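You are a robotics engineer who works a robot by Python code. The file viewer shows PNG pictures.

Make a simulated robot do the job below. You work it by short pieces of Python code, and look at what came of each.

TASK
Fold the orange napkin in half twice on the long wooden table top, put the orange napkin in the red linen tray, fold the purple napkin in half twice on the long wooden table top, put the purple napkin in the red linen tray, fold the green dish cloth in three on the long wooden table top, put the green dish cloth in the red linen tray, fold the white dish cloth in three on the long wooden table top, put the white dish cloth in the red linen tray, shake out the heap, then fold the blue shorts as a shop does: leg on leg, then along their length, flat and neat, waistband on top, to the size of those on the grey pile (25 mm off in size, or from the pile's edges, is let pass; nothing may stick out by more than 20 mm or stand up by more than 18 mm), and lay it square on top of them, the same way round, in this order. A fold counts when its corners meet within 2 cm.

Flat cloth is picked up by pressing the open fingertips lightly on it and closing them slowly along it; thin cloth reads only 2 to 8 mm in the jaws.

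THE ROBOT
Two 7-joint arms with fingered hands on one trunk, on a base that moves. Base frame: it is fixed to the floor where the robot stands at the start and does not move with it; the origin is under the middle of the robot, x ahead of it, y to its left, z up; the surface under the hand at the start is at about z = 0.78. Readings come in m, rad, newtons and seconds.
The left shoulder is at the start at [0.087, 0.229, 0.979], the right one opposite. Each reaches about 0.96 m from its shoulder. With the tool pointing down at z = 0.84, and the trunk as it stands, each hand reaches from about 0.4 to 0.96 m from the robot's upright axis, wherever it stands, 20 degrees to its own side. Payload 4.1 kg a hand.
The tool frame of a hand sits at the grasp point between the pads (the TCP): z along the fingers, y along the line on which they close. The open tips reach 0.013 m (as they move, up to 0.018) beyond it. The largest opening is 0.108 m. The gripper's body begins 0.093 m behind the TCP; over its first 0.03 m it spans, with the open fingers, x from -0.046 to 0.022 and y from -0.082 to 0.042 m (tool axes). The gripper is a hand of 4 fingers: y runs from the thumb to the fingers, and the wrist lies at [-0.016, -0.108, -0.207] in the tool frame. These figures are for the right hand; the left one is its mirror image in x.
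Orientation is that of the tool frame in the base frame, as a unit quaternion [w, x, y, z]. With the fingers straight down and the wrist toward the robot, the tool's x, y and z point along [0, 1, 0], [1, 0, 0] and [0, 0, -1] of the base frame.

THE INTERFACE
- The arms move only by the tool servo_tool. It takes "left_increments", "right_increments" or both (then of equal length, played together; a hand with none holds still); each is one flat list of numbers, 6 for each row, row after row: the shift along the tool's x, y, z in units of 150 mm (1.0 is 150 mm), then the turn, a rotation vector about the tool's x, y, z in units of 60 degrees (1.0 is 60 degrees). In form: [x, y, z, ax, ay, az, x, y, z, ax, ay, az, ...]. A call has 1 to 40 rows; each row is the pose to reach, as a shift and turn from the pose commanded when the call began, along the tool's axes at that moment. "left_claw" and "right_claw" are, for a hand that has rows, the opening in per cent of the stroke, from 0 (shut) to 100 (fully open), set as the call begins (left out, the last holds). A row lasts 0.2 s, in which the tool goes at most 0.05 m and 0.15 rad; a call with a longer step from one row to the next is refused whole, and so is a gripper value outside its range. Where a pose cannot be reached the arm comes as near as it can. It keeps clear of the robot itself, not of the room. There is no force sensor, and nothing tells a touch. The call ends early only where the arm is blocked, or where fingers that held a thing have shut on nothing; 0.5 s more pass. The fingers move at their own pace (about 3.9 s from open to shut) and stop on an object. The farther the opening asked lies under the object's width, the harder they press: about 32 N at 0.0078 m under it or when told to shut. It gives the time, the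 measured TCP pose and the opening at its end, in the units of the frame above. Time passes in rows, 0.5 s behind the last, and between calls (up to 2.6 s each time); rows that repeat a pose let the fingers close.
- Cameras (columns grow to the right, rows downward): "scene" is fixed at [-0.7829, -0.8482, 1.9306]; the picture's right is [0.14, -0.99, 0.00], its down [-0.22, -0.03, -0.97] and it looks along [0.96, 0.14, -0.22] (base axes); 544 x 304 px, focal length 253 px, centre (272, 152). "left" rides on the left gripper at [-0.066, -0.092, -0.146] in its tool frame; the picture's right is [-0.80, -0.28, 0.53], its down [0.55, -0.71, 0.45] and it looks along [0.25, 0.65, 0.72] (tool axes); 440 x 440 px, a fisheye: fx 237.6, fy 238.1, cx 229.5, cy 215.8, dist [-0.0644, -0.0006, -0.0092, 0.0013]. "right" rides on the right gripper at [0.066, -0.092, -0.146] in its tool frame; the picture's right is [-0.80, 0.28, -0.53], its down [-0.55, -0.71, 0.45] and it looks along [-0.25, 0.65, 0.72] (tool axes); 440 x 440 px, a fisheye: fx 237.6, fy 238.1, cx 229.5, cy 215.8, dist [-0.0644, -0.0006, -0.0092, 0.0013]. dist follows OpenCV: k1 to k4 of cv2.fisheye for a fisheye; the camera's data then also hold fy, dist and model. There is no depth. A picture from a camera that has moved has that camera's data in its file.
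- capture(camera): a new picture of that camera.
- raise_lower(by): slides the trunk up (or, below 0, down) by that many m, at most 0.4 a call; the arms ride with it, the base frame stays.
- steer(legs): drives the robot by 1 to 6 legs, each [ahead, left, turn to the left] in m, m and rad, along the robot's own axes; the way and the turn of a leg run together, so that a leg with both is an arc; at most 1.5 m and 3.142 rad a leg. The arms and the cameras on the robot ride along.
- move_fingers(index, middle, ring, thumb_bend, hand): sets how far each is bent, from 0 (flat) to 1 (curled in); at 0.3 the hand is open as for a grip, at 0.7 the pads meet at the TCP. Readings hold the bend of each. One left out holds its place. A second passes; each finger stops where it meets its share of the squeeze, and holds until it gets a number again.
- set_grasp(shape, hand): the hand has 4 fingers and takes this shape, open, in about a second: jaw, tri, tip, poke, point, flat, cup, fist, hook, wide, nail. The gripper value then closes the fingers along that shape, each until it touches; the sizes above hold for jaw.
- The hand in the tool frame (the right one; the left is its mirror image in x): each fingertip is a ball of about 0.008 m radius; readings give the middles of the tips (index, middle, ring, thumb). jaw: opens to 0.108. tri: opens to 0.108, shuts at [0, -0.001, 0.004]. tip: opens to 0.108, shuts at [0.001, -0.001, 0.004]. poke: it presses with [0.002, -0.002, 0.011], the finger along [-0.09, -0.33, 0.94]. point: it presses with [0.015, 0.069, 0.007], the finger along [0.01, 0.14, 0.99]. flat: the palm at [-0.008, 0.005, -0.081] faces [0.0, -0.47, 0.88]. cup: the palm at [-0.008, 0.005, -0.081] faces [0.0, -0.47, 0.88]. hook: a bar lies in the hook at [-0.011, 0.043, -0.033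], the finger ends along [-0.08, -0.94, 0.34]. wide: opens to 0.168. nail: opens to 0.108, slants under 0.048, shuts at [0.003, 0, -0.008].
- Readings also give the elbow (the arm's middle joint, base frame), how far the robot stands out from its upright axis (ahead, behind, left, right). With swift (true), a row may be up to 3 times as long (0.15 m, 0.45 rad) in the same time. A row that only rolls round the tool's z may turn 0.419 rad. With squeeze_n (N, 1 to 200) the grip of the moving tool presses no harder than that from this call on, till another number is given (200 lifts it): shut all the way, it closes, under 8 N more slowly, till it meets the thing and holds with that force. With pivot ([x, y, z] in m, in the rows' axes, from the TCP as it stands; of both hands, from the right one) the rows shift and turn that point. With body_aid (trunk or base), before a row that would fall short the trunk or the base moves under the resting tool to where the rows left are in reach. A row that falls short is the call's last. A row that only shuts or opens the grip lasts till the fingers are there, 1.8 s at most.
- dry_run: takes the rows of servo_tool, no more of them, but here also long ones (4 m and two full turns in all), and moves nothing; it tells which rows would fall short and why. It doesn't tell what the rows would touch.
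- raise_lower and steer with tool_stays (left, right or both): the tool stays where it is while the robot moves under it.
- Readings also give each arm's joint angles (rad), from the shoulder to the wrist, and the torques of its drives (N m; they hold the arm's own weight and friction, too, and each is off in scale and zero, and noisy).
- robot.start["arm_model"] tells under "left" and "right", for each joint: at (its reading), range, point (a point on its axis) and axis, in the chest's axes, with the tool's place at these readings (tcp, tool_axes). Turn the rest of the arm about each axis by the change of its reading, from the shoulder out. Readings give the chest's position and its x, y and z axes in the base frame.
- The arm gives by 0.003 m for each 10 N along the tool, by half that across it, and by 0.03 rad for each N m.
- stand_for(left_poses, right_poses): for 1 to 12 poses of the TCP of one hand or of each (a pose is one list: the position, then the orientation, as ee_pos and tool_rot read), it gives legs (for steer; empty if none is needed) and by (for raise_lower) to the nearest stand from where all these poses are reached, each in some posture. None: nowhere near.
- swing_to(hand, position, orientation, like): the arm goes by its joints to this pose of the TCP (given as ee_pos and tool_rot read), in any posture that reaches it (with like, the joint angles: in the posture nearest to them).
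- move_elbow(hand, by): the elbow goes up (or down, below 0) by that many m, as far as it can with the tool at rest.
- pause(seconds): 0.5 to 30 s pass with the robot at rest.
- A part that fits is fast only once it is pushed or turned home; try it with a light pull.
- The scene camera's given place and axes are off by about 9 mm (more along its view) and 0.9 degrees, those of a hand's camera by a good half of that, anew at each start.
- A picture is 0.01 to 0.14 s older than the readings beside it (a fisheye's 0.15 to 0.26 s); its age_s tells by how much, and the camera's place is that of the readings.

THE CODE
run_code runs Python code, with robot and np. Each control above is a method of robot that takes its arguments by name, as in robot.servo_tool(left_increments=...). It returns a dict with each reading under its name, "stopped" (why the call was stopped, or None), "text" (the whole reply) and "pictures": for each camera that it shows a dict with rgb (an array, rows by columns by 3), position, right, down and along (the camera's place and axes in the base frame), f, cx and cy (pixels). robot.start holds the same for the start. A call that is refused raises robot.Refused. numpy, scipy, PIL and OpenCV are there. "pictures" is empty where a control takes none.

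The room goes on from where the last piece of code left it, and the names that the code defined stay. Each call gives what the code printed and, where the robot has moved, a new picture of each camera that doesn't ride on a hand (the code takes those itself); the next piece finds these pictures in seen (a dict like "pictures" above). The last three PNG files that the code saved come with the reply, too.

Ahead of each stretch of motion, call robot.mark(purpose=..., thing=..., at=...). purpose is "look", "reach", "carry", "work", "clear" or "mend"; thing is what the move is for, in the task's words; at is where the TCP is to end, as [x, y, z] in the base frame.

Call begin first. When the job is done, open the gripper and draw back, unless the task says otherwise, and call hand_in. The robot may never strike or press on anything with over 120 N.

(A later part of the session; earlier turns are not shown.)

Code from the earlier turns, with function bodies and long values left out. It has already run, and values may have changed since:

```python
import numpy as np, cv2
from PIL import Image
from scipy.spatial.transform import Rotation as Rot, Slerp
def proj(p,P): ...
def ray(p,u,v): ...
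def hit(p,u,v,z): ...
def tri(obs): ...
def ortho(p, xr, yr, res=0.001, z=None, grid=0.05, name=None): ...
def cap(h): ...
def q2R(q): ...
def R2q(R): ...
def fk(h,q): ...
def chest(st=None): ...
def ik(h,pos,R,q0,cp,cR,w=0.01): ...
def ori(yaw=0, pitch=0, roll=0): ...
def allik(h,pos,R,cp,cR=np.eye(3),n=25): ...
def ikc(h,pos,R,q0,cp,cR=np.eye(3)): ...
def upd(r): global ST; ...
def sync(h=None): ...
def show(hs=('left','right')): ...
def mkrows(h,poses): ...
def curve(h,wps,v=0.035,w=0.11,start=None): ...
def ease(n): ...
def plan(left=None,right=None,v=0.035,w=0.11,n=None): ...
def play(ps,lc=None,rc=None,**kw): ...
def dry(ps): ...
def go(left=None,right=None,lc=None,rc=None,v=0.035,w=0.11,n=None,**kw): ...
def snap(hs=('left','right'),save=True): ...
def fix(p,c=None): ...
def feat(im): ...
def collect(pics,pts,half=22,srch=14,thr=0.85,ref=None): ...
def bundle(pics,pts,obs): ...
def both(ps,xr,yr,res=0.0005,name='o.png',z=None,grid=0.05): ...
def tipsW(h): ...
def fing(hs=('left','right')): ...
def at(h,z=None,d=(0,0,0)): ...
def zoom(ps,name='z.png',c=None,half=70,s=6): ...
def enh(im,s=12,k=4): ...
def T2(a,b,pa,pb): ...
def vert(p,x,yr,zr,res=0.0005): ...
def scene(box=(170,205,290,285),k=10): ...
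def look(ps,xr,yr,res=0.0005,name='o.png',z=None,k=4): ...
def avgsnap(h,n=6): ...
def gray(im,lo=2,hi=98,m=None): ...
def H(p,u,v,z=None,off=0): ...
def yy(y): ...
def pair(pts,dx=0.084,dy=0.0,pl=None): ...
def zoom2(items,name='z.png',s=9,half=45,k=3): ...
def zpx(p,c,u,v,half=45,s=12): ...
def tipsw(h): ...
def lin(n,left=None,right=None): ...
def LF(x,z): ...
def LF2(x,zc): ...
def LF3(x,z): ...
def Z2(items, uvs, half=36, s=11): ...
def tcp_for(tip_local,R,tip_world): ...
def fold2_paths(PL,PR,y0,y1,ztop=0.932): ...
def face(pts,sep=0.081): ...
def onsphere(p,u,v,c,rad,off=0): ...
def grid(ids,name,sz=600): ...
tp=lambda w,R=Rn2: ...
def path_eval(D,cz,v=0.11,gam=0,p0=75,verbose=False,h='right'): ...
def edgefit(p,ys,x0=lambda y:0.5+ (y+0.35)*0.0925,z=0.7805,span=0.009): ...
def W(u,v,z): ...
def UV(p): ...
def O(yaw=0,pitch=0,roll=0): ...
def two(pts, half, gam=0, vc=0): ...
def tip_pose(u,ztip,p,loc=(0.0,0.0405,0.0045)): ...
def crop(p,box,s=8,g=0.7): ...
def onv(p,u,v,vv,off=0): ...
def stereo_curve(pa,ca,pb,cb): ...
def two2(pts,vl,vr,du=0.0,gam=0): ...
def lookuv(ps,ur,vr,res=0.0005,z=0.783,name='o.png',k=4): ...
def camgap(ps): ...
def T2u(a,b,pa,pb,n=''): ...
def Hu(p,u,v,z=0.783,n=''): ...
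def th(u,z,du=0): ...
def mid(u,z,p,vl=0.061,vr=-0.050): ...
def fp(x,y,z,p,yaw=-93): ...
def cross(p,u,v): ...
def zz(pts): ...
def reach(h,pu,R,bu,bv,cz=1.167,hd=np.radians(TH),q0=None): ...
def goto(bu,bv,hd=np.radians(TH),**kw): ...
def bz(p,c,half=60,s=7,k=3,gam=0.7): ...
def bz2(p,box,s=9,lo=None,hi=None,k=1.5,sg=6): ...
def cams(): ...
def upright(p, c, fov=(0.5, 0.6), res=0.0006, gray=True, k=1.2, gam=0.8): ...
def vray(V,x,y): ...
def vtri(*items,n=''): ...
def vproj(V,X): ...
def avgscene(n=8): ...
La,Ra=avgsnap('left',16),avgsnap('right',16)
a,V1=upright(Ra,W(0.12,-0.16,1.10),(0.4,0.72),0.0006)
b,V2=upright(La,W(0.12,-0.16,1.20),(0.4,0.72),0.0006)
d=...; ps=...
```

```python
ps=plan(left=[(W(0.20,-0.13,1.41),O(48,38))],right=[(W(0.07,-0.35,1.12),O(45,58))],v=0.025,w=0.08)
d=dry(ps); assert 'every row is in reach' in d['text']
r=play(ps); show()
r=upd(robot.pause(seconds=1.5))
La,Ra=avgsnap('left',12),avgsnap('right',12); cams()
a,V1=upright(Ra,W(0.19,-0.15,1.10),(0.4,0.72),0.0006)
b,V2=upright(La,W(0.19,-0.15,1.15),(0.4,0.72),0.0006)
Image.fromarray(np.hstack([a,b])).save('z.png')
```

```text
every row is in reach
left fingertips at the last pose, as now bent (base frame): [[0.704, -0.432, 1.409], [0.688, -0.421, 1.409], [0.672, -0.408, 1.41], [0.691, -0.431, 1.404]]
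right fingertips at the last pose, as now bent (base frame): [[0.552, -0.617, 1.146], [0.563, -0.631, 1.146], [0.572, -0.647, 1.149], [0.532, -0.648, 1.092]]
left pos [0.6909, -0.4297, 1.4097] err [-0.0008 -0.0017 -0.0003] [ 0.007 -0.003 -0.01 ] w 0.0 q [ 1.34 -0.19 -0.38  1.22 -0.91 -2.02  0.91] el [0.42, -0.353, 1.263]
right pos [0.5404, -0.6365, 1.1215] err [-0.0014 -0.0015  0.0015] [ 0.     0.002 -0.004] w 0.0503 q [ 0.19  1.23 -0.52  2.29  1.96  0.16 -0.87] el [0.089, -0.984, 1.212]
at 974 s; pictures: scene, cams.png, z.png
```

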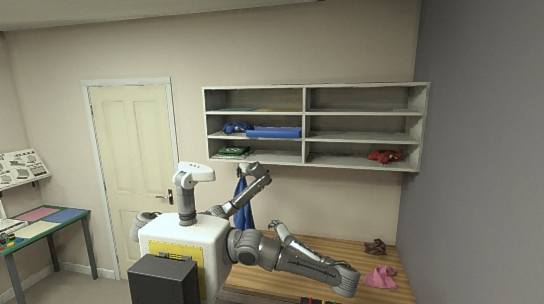

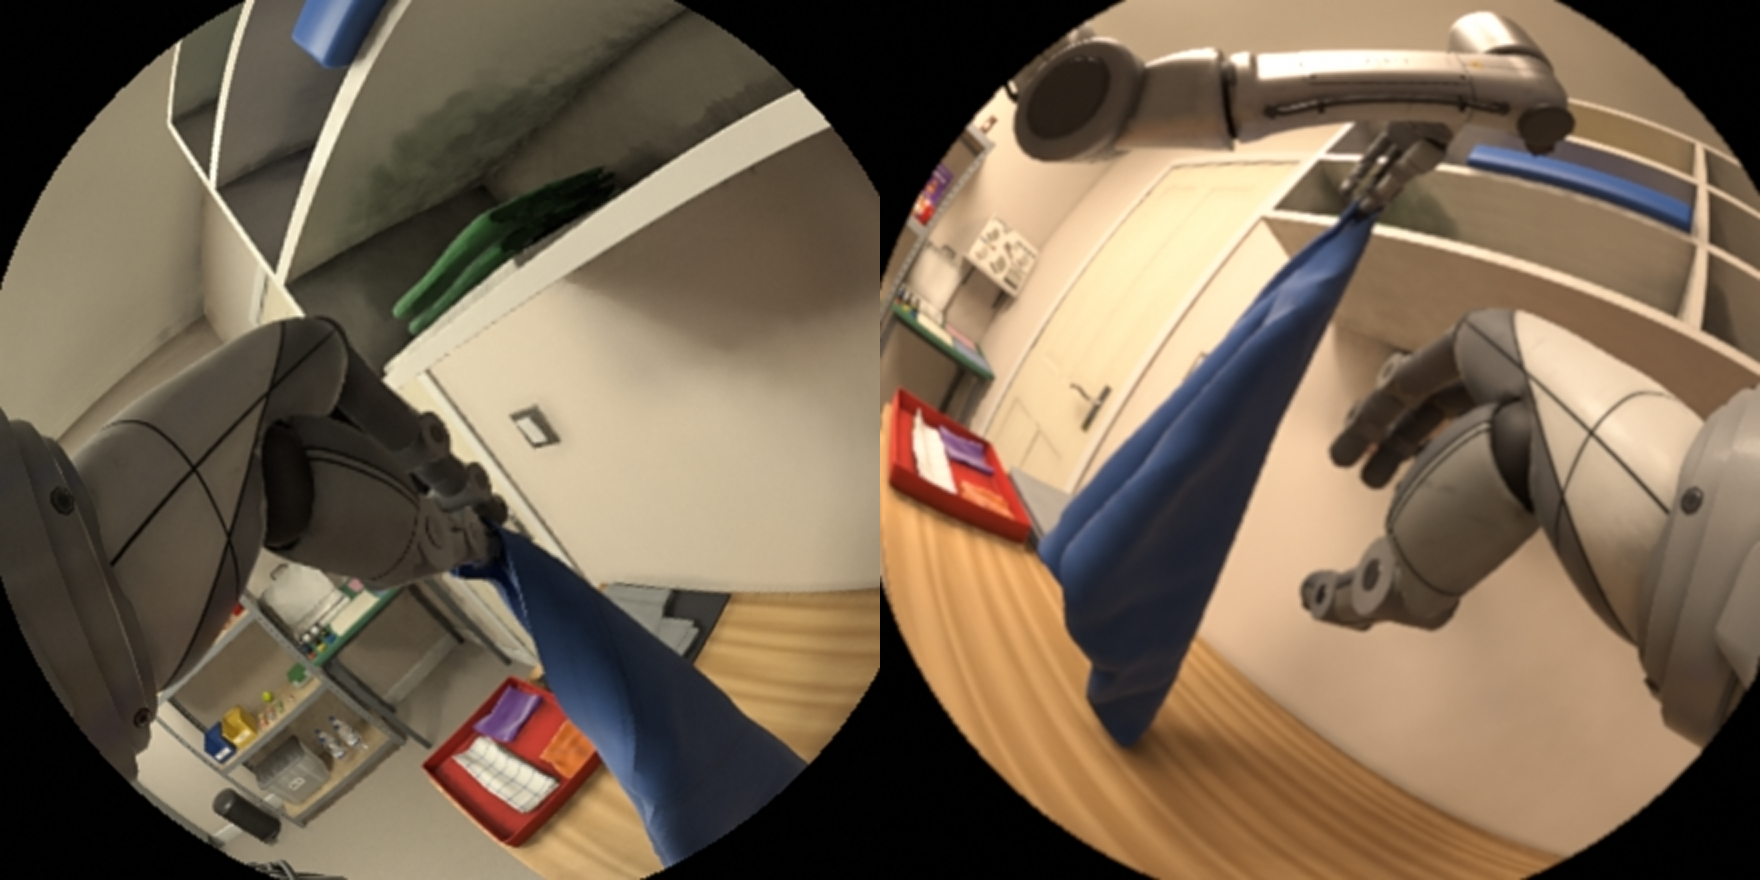

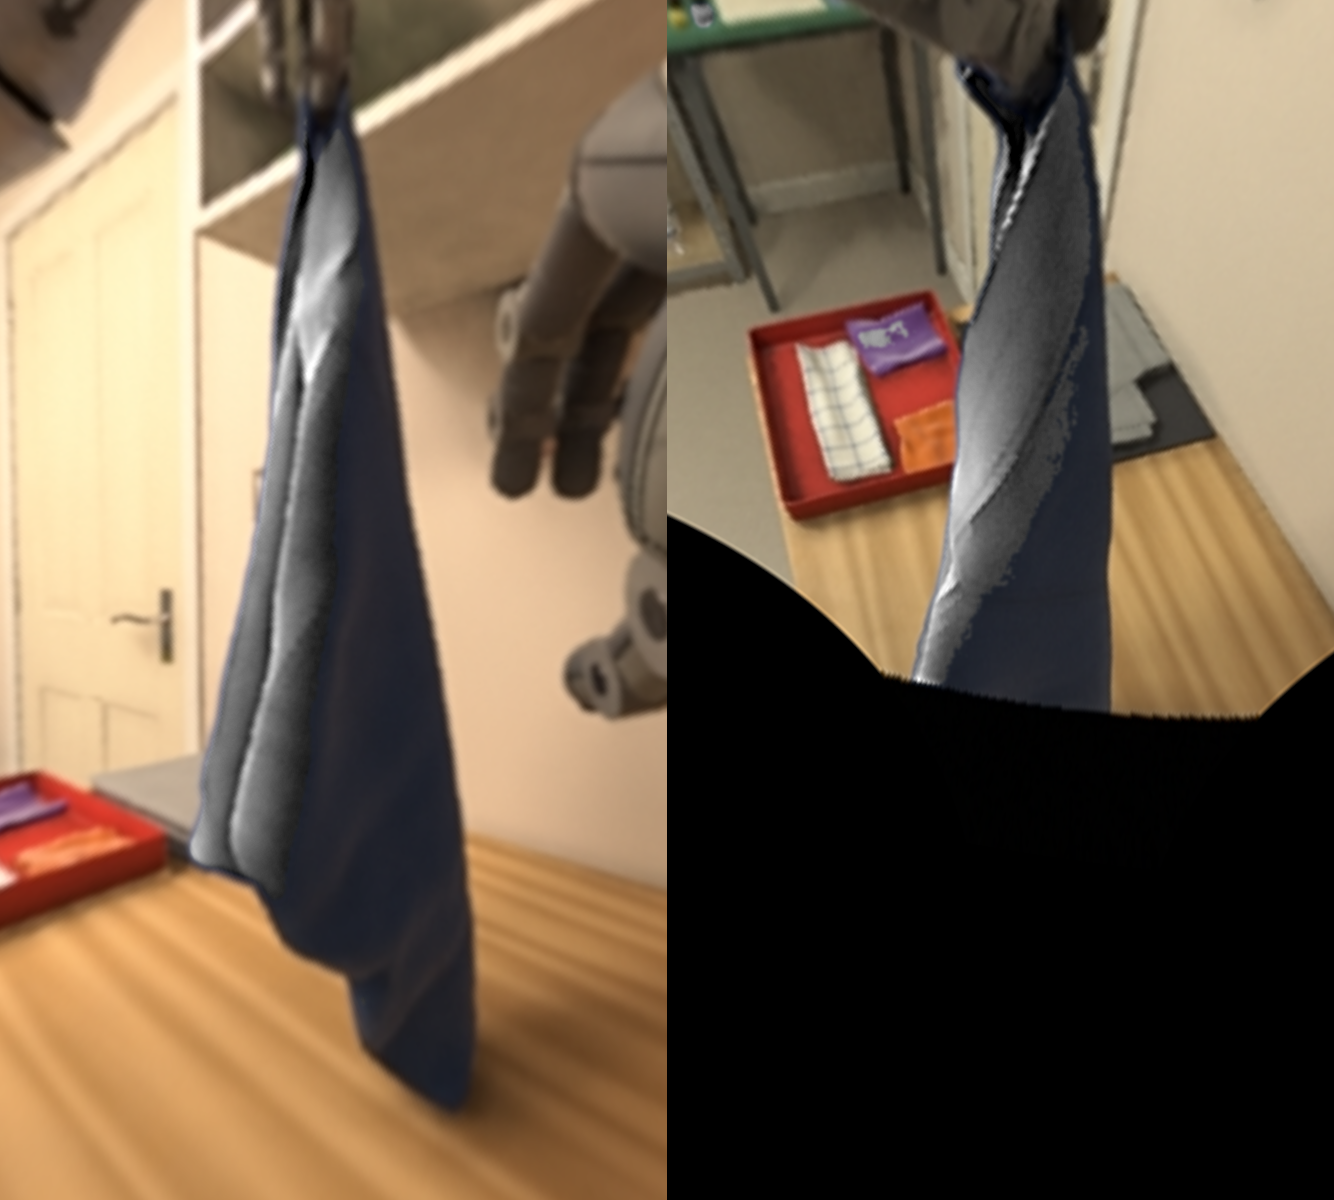

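```python
def upr(p,c,fov,res,hi=None,k=1.0,gam=0.6):
    a,V=upright(p,c,fov,res,gray=False); a=a.astype(np.float32)
    b=a[...,2]; m=(a[...,2]>a[...,0]+4)
    hi=hi or (np.percentile(b[m],99.5) if m.sum()>50 else 200)
    g=np.clip(a/hi,0,1.3)**gam; s=np.linalg.norm(V['c']-V['o'])/237/res*2
    g=g+k*(g-cv2.GaussianBlur(g,(0,0),s)); return np.clip(g*215,0,255).astype(np.uint8),V
La,Ra=avgsnap('left',24),avgsnap('right',32); H5=[La,Ra]
a,V1=upr(Ra,W(0.14,-0.11,1.12),(0.3,0.5),0.0004)
Image.fromarray(a).save('z.png')
S=avgscene(16); scene((205,165,295,285),9)
```

```text
at 974 s; pictures: z.png, s.png
```

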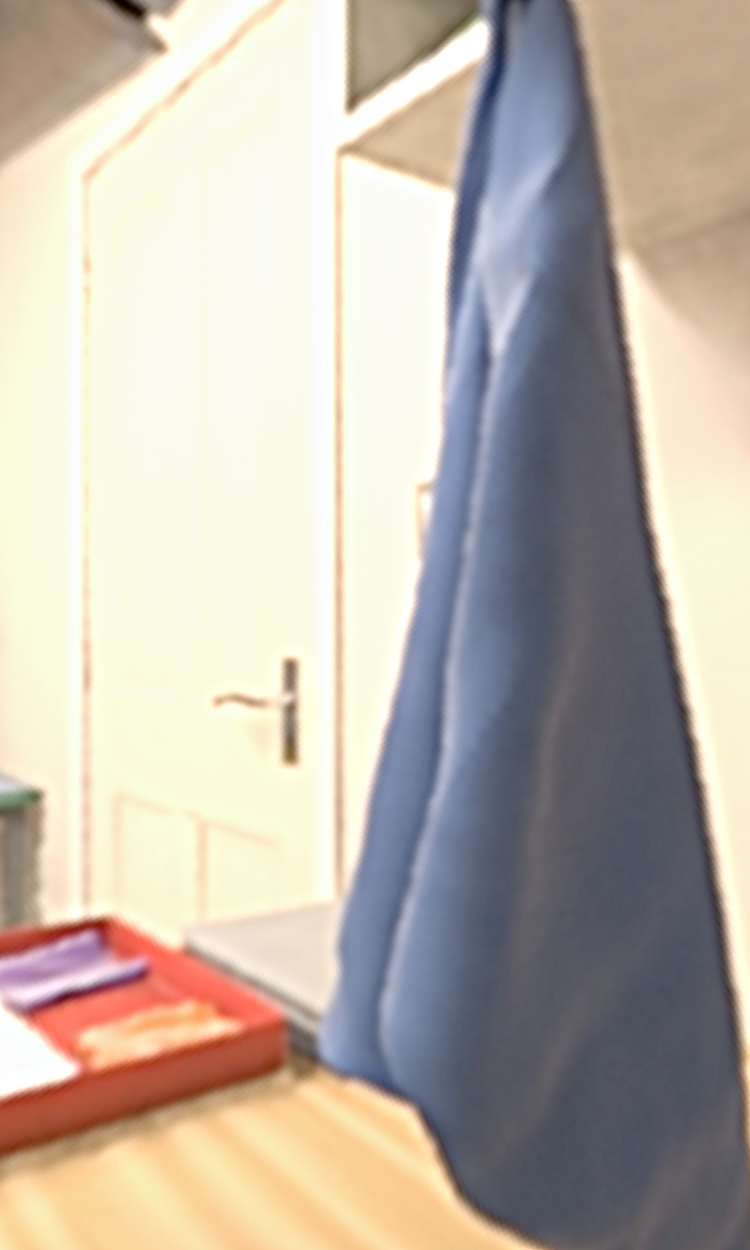

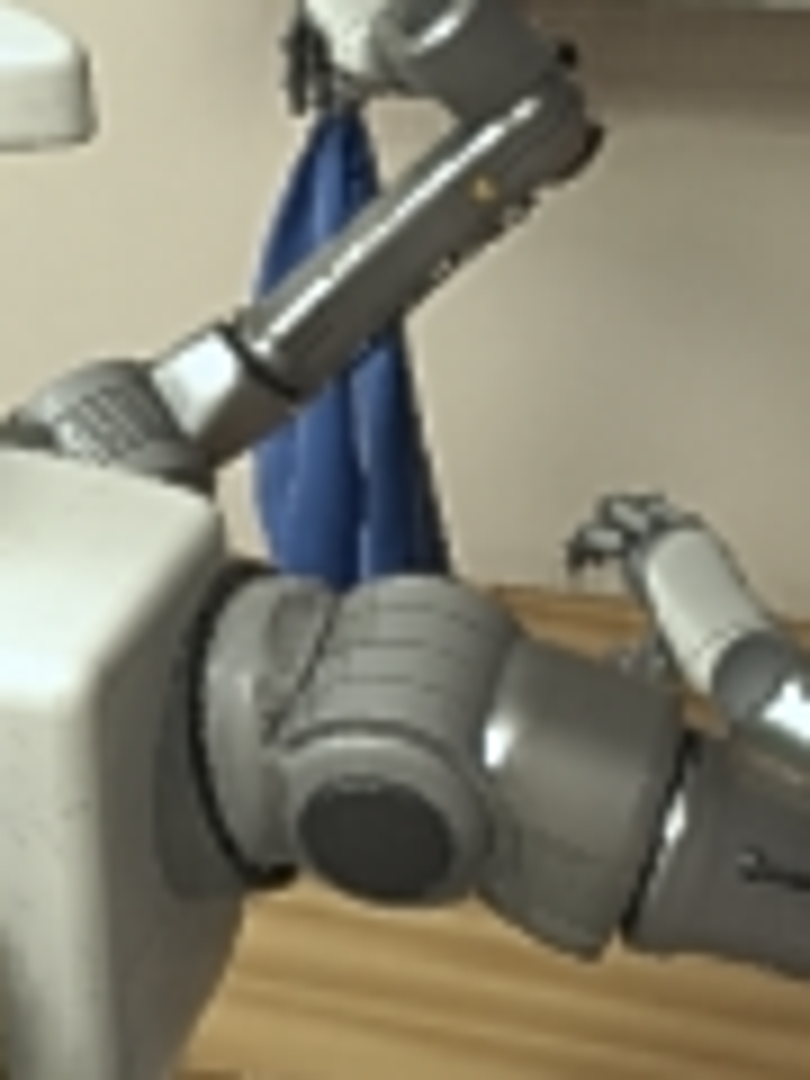

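```python
ps=plan(right=[(W(0.03,-0.27,1.09),O(30,62)),(W(0.03,-0.17,1.07),O(8,64))],v=0.025,w=0.08)
d=dry(ps); assert 'every row is in reach' in d['text']
r=play(ps); show()
La,Ra=avgsnap('left',4),avgsnap('right',24); cams(); H6=[La,Ra]
a,V2=upr(Ra,W(0.17,-0.12,1.12),(0.3,0.5),0.0004)
Image.fromarray(a).save('z.png')
```

```text
every row is in reach
right fingertips at the last pose, as now bent (base frame): [[0.536, -0.445, 1.098], [0.536, -0.463, 1.098], [0.534, -0.481, 1.1], [0.507, -0.457, 1.04]]
left pos [0.6914, -0.4294, 1.4096] err [-0.0003 -0.0014 -0.0004] [ 0.003  0.001 -0.003] w 0.0 q [ 1.35 -0.19 -0.37  1.21 -0.91 -2.02  0.92] el [0.419, -0.354, 1.265]
right pos [0.5187, -0.4534, 1.0704] err [-0.     -0.0013  0.0004] [-0.004  0.    -0.   ] w 0.0503 q [ 0.3   0.52 -1.02  2.35  2.08  1.18 -1.93] el [0.162, -0.797, 1.023]
at 977 s; pictures: scene, cams.png, z.png
```

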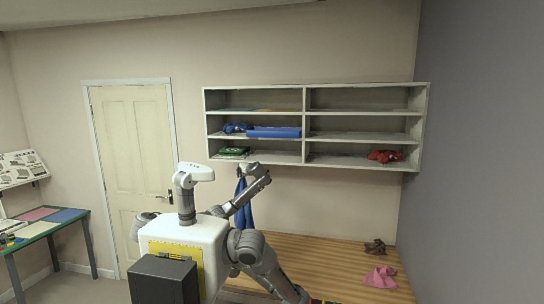

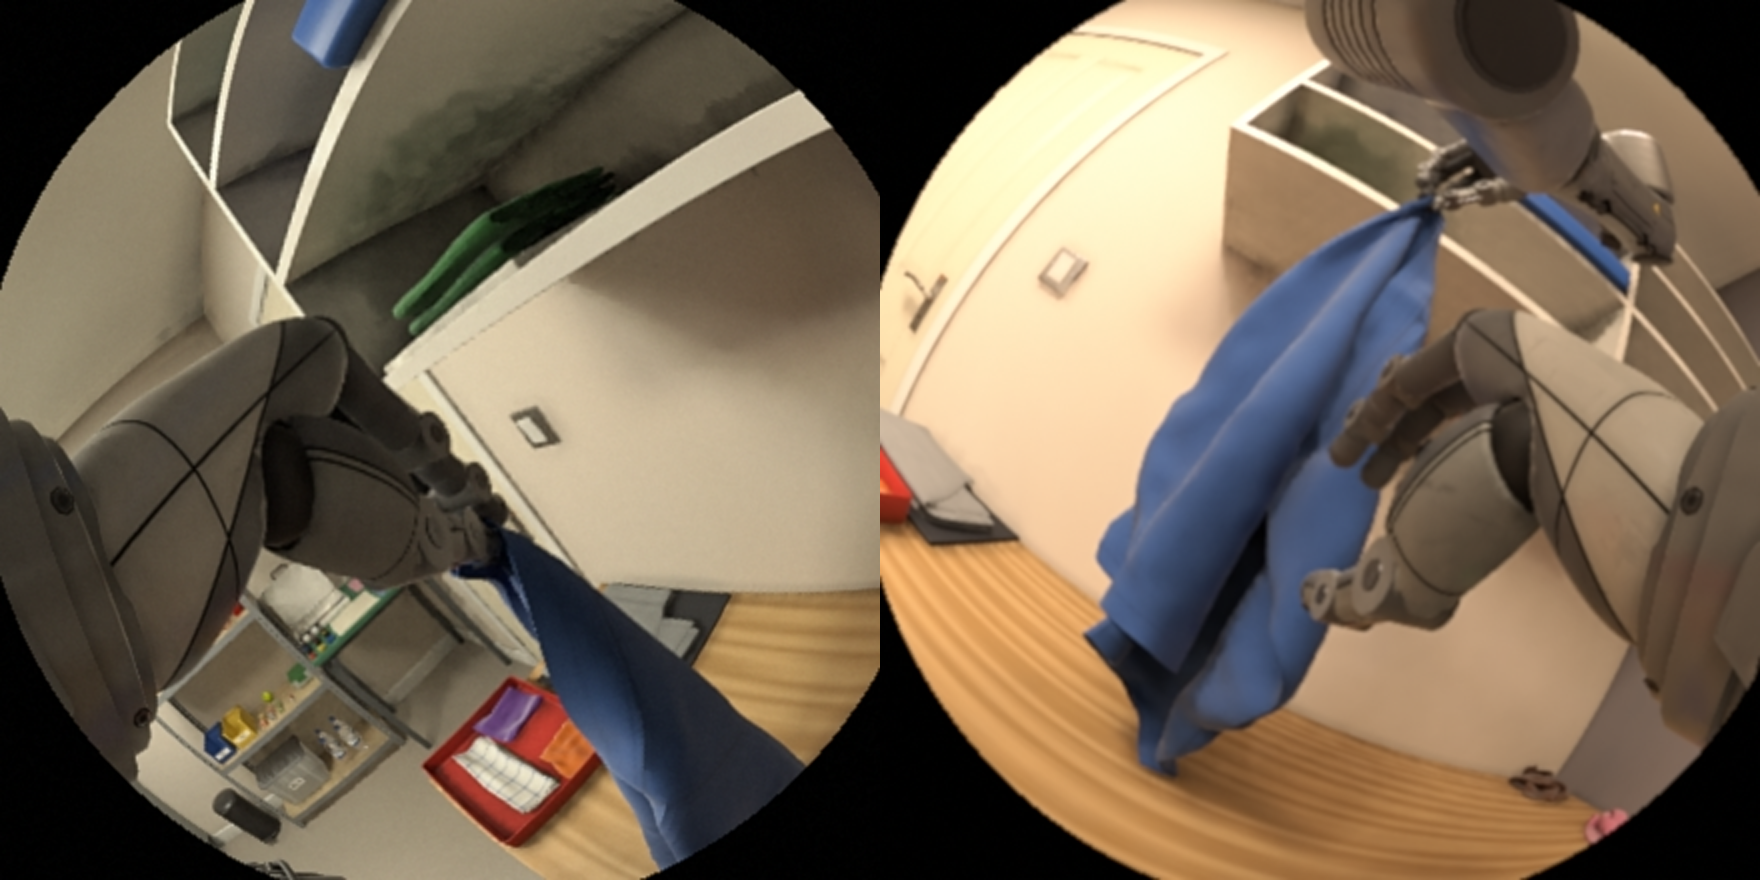

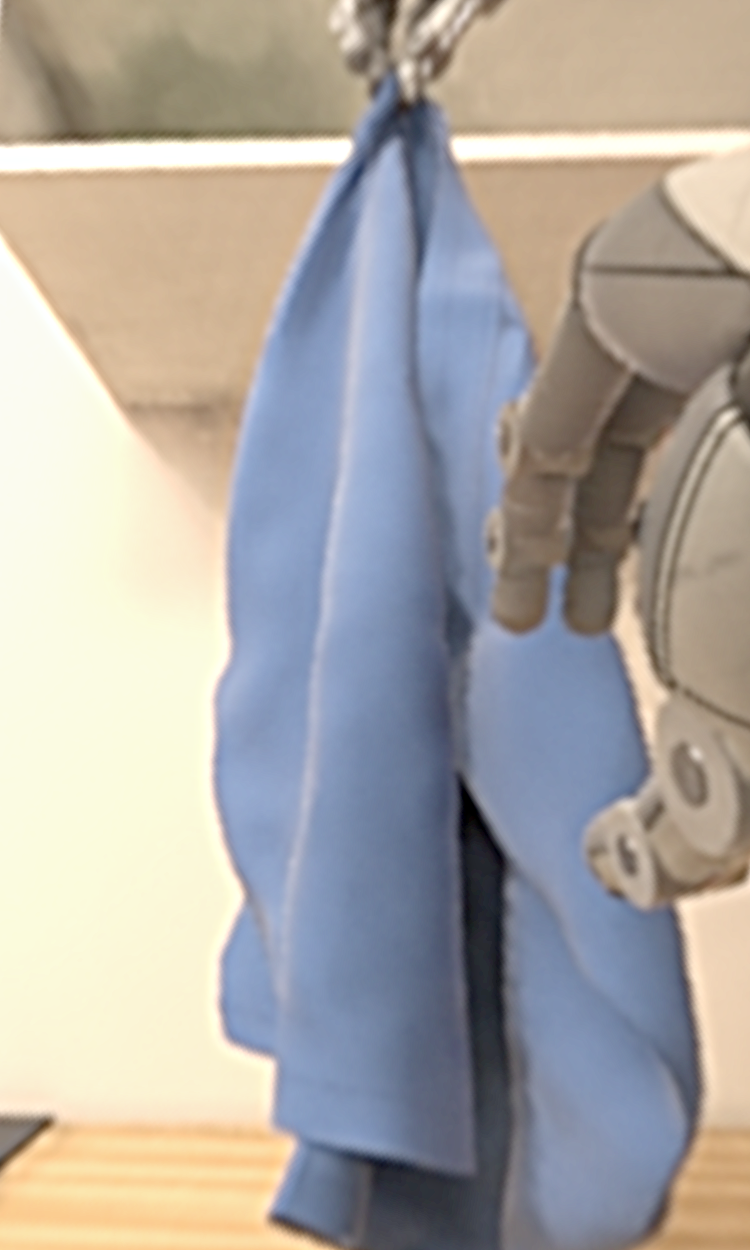

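```python
robot.mark(purpose='work',thing='blue shorts',at=list(W(0.08,-0.15,1.20)))
ps=plan(left=[(W(0.29,0.02,1.385),O(40,42)),(W(0.28,0.01,1.30),O(35,42)),(W(0.20,-0.06,1.235),O(20,42)),(W(0.08,-0.15,1.20),O(0,42))],
        right=[(W(0.02,-0.33,1.08),O(28,60)),(W(0.04,-0.44,1.02),O(48,55))],v=0.025,w=0.08)
print(len(ps['left'])); d=dry(ps)
```

```text
24
every row is in reach
left fingertips at the last pose, as now bent (base frame): [[0.576, -0.449, 1.199], [0.574, -0.429, 1.199], [0.573, -0.409, 1.2], [0.569, -0.438, 1.193]]
right fingertips at the last pose, as now bent (base frame): [[0.513, -0.703, 1.046], [0.525, -0.716, 1.046], [0.535, -0.732, 1.048], [0.492, -0.737, 0.993]]
at 977 s; pictures: scene
```

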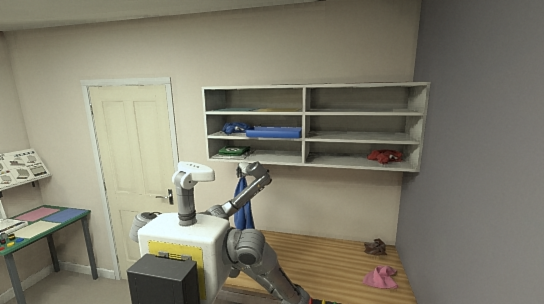

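```python
r=play(ps); show()
La,Ra=avgsnap('left',8),avgsnap('right',16); cams(); H7=[La,Ra]
a,V1=upr(Ra,W(0.12,-0.13,0.99),(0.5,0.5),0.0005)
Image.fromarray(a).save('z.png')
```

```text
left pos [0.5698, -0.4367, 1.1997] err [-0.0006  0.0001 -0.0003] [0.007 0.003 0.003] w 0.0 q [ 0.61  0.13 -0.91  2.17 -0.64 -1.65  0.88] el [0.325, -0.169, 1.042]
right pos [0.5022, -0.724, 1.0212] err [-0.0014 -0.0022  0.0012] [-0.006  0.001 -0.005] w 0.0503 q [ 0.23  1.37 -1.02  2.    0.95  0.62  0.01] el [0.08, -0.998, 1.252]
at 983 s; pictures: scene, cams.png, z.png
```

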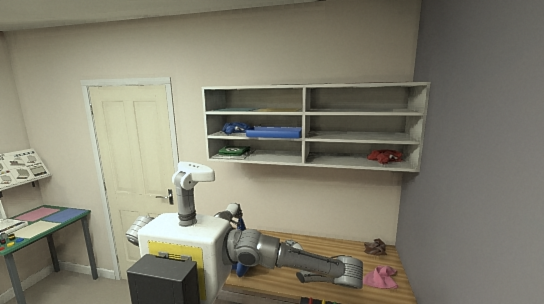

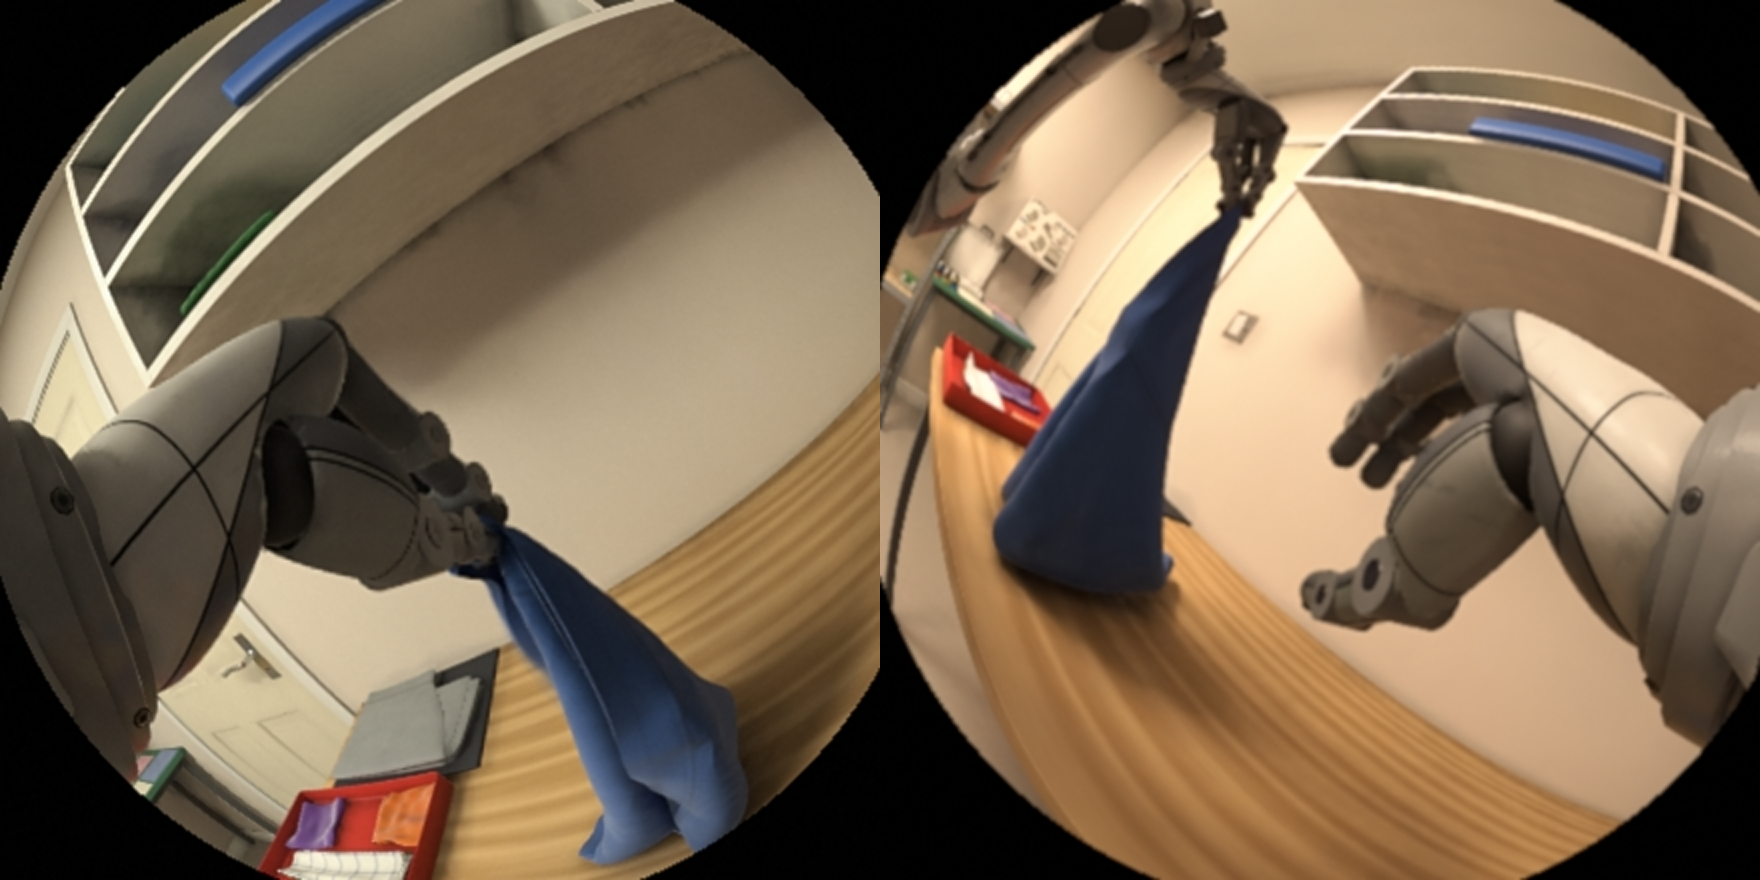

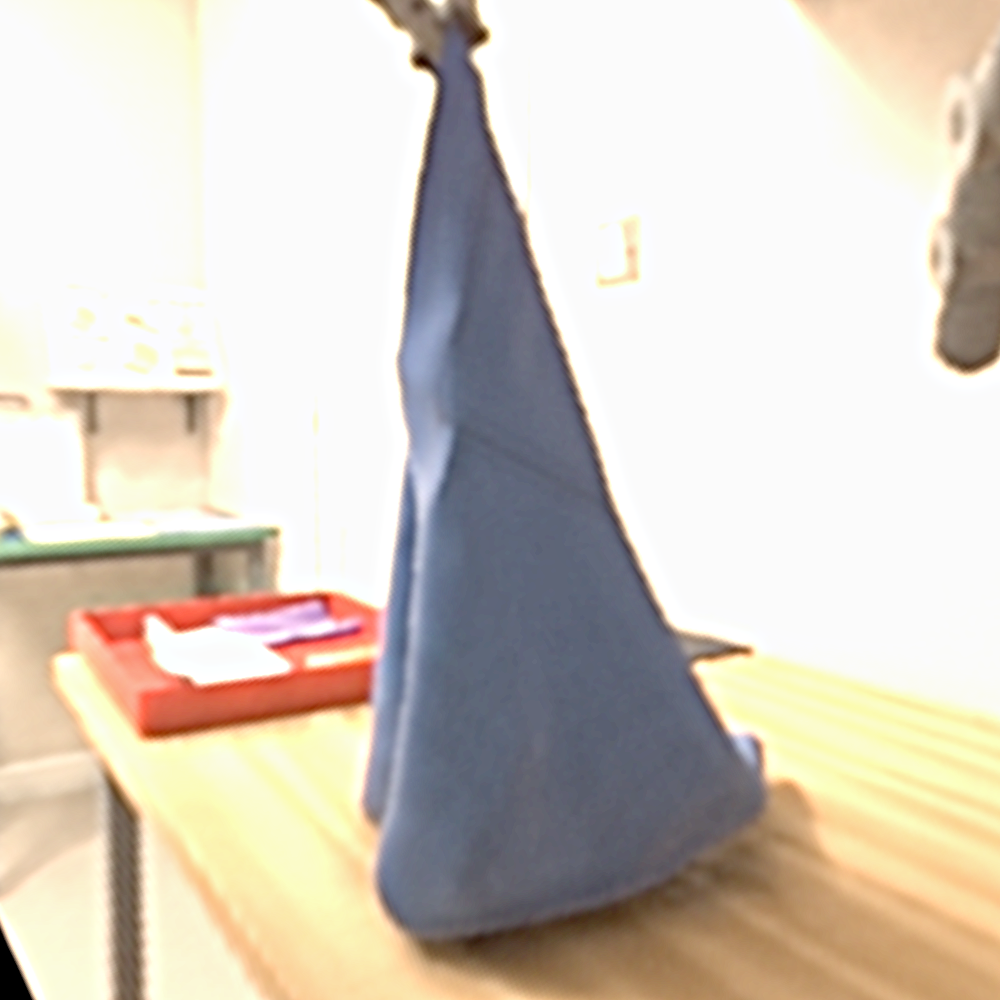

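```python
robot.mark(purpose='reach',thing='blue shorts',at=list(W(0.17,-0.2,1.0)))
RR=O(22,72)*Rot.from_euler('z',55,degrees=True)
ps=plan(left=[(W(0.24,-0.16,1.35),O(0,45))],right=[(W(0.06,-0.26,1.03),RR)],v=0.022,w=0.08)
print(len(ps['left'])); d=dry(ps); assert 'every row is in reach' in d['text']
r=play(ps); show()
La,Ra=avgsnap('left',8),avgsnap('right',16); cams(); H8=[La,Ra]
a,V1=upr(Ra,W(0.2,-0.17,1.10),(0.4,0.55),0.0005)
b,V2=upr(La,W(0.2,-0.17,1.10),(0.4,0.55),0.0005)
Image.fromarray(np.hstack([a,b])).save('z.png')
```

```text
18
every row is in reach
left fingertips at the last pose, as now bent (base frame): [[0.734, -0.473, 1.35], [0.734, -0.455, 1.349], [0.731, -0.435, 1.35], [0.727, -0.465, 1.343]]
right fingertips at the last pose, as now bent (base frame): [[0.557, -0.564, 1.054], [0.555, -0.575, 1.04], [0.55, -0.587, 1.027], [0.529, -0.523, 1.01]]
left pos [0.7281, -0.4621, 1.3501] err [-0.0007 -0.0005  0.0001] [ 0.004 -0.002 -0.005] w 0.0 q [ 1.07  0.22 -0.69  1.8  -0.26 -1.52  0.93] el [0.447, -0.187, 1.189]
right pos [0.5391, -0.5463, 1.0308] err [-0.0011 -0.0018  0.0008] [-0.008  0.008  0.   ] w 0.0503 q [ 0.04  0.47 -0.73  2.26  2.08  1.08 -1.05] el [0.072, -0.785, 0.998]
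at 990 s; pictures: scene, cams.png, z.png
```

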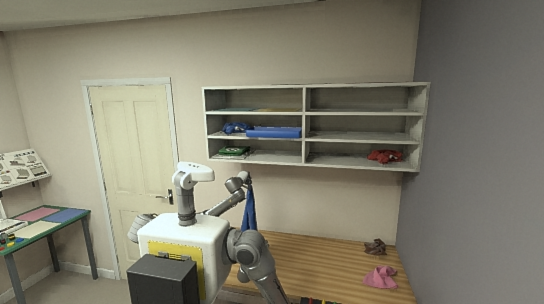

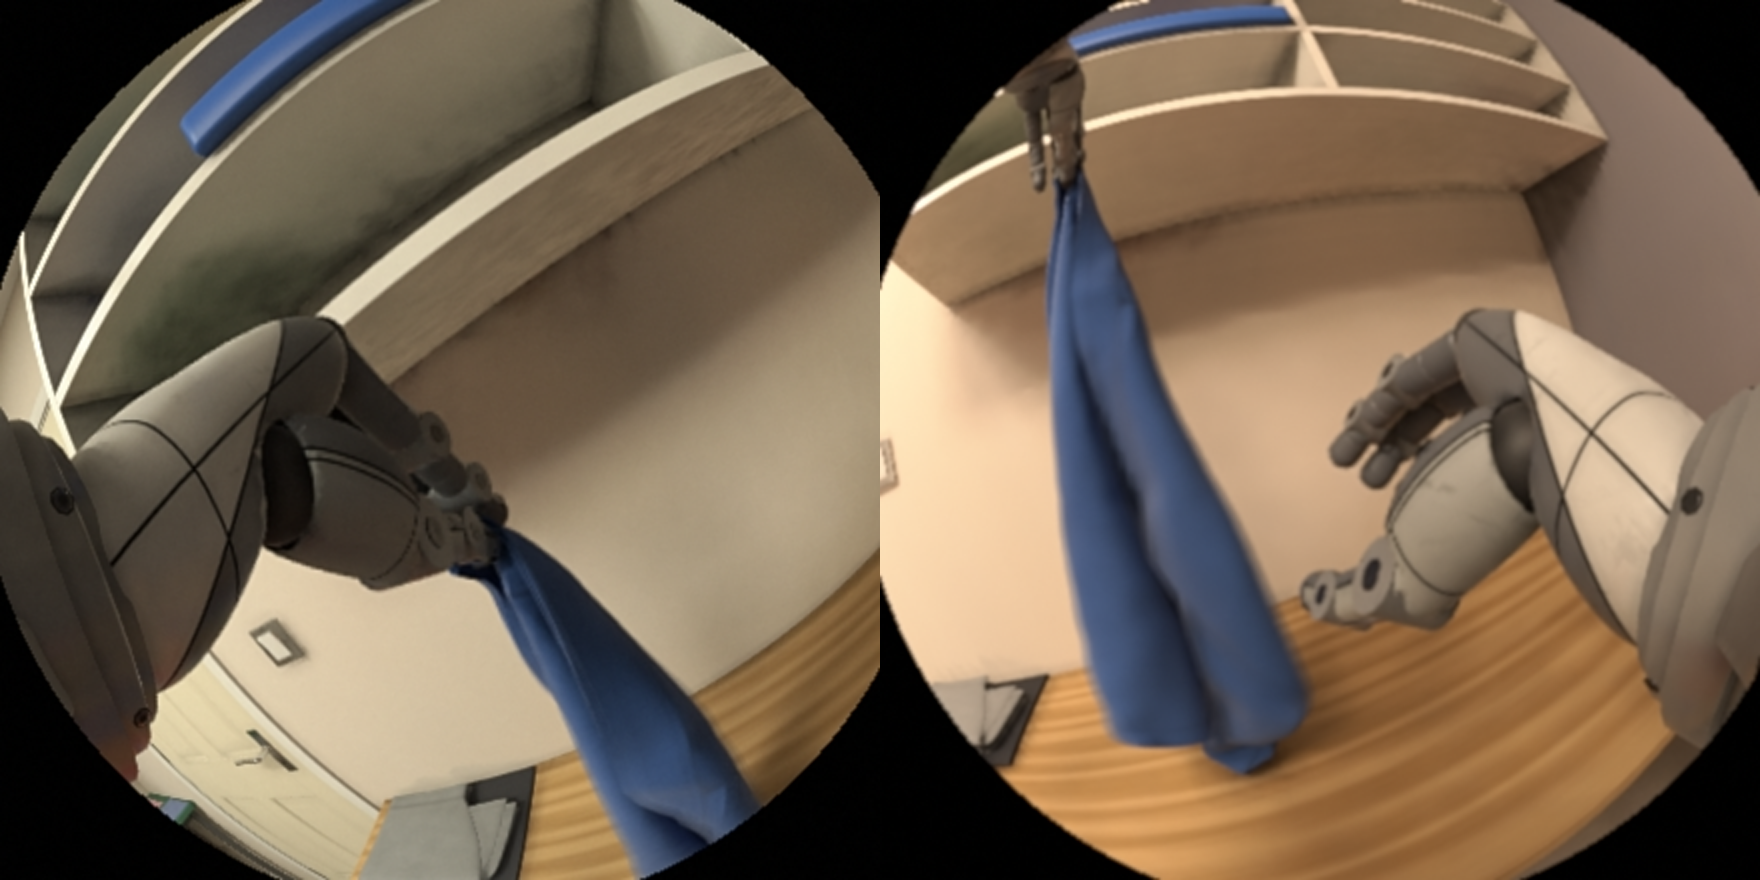

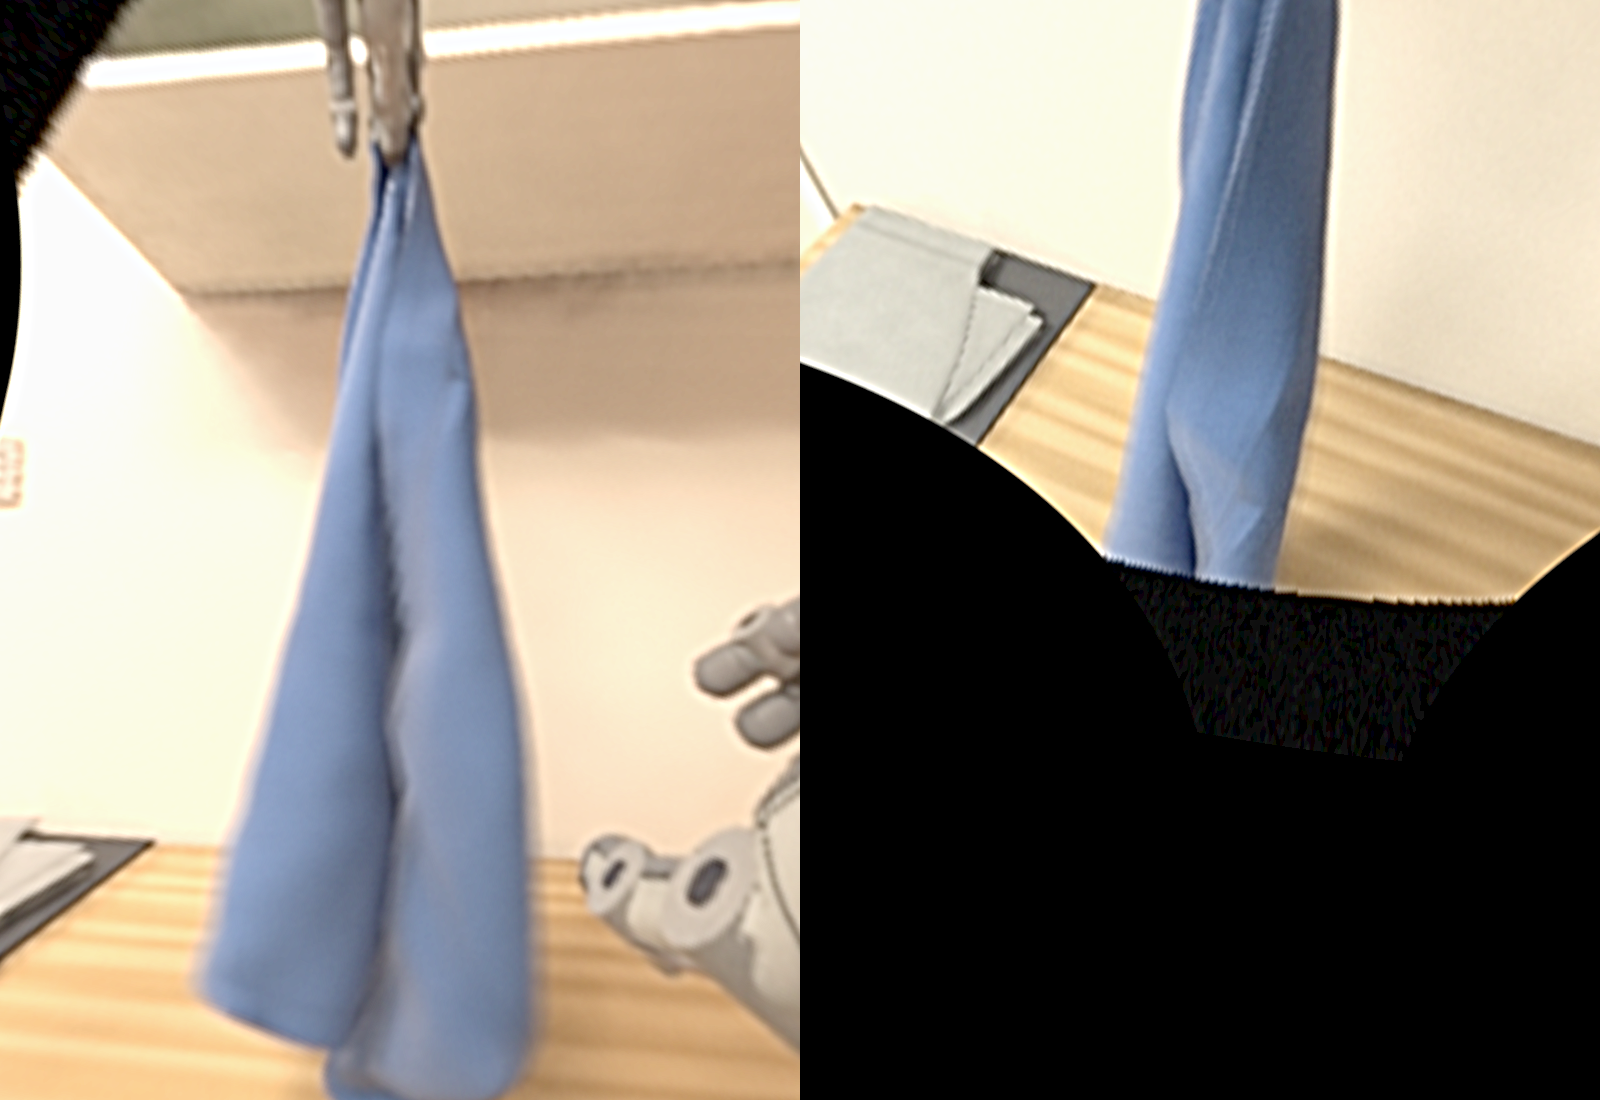

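```python
import inspect
La=avgsnap('left',6); Ra=avgsnap('right',6); cams()
scene((150,130,330,290),6)
show()
```

```text
left pos [0.7281, -0.4621, 1.3501] err [-0.0007 -0.0005  0.0001] [ 0.004 -0.002 -0.005] w 0.0 q [ 1.07  0.22 -0.69  1.8  -0.26 -1.52  0.93] el [0.447, -0.187, 1.189]
right pos [0.5391, -0.5463, 1.0308] err [-0.0011 -0.0018  0.0008] [-0.008  0.008  0.   ] w 0.0503 q [ 0.04  0.47 -0.73  2.26  2.08  1.08 -1.05] el [0.072, -0.785, 0.998]
at 990 s; pictures: cams.png, s.png
```

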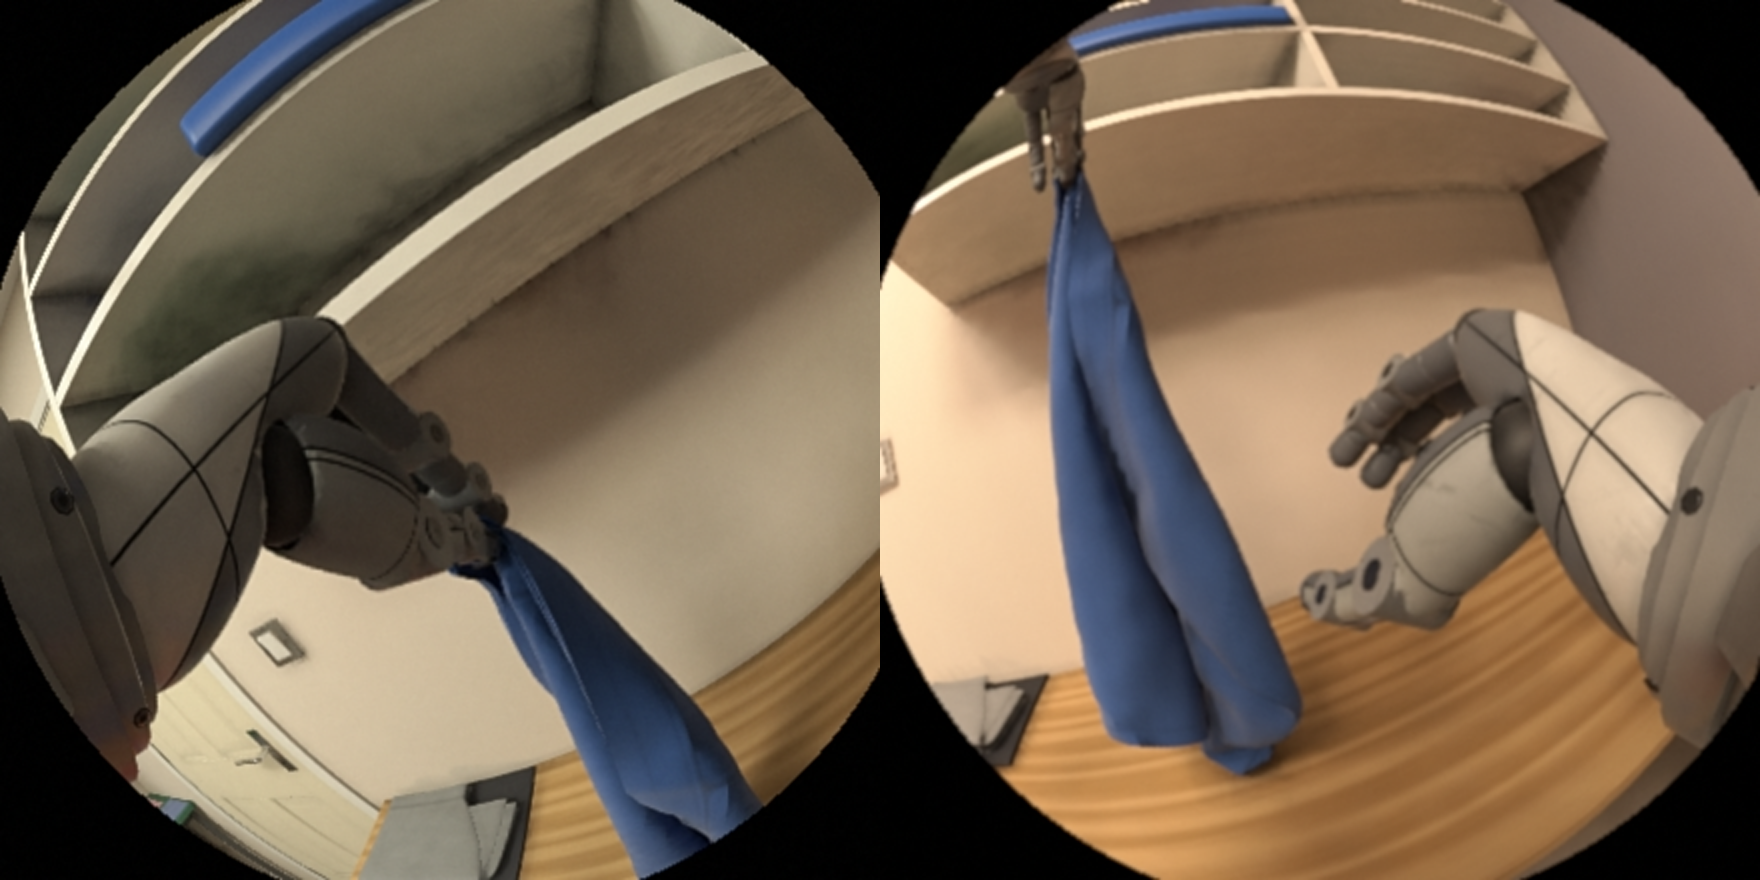

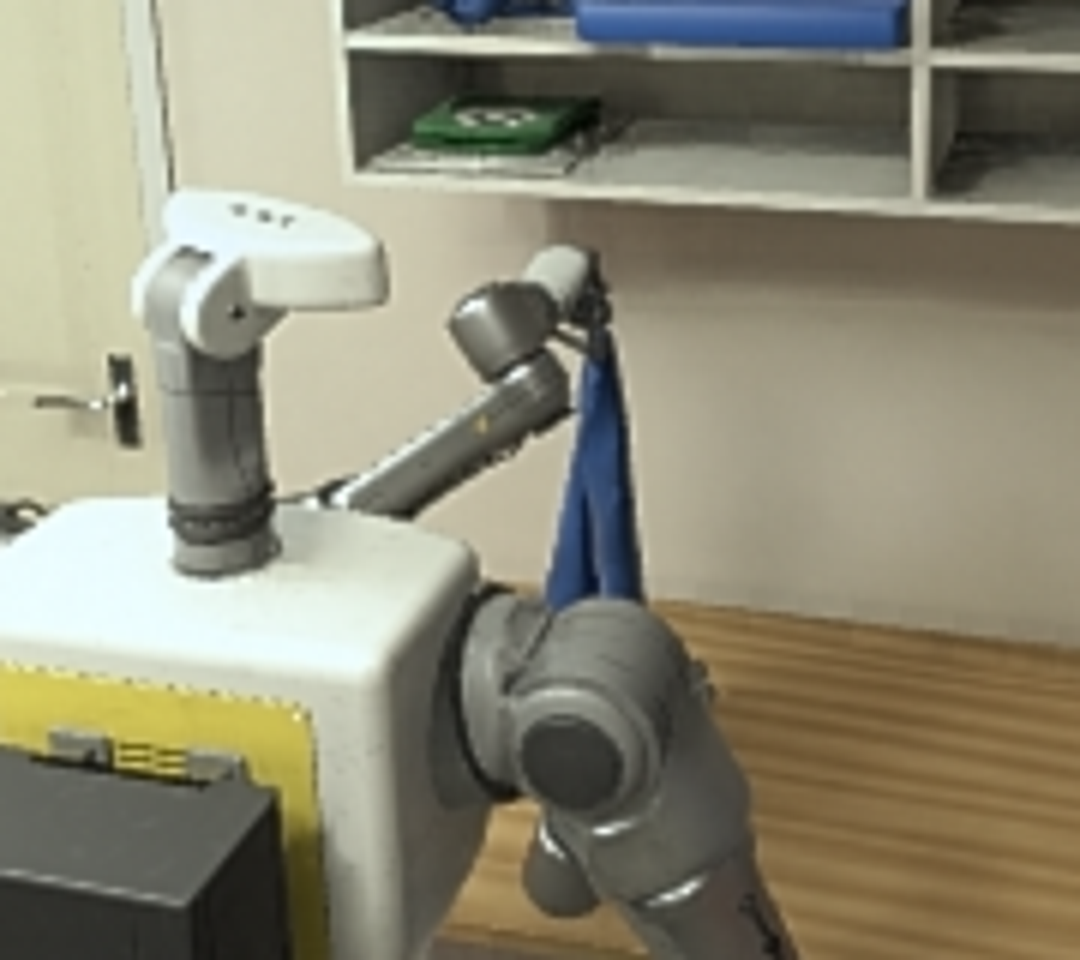

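```python
a1,V1=upr(Ra,W(0.2,-0.17,1.08),(0.36,0.66),0.0006)
a2,V2=upr(La,W(0.2,-0.17,1.10),(0.36,0.66),0.0006)
Image.fromarray(np.hstack([a1,a2])).save('u.png')
print(np.round(UV(V1['o']),3),np.round(UV(V2['o']),3))
```

```text
[-0.119 -0.205  1.077] [ 0.073 -0.226  1.391]
at 990 s; pictures: u.png
```

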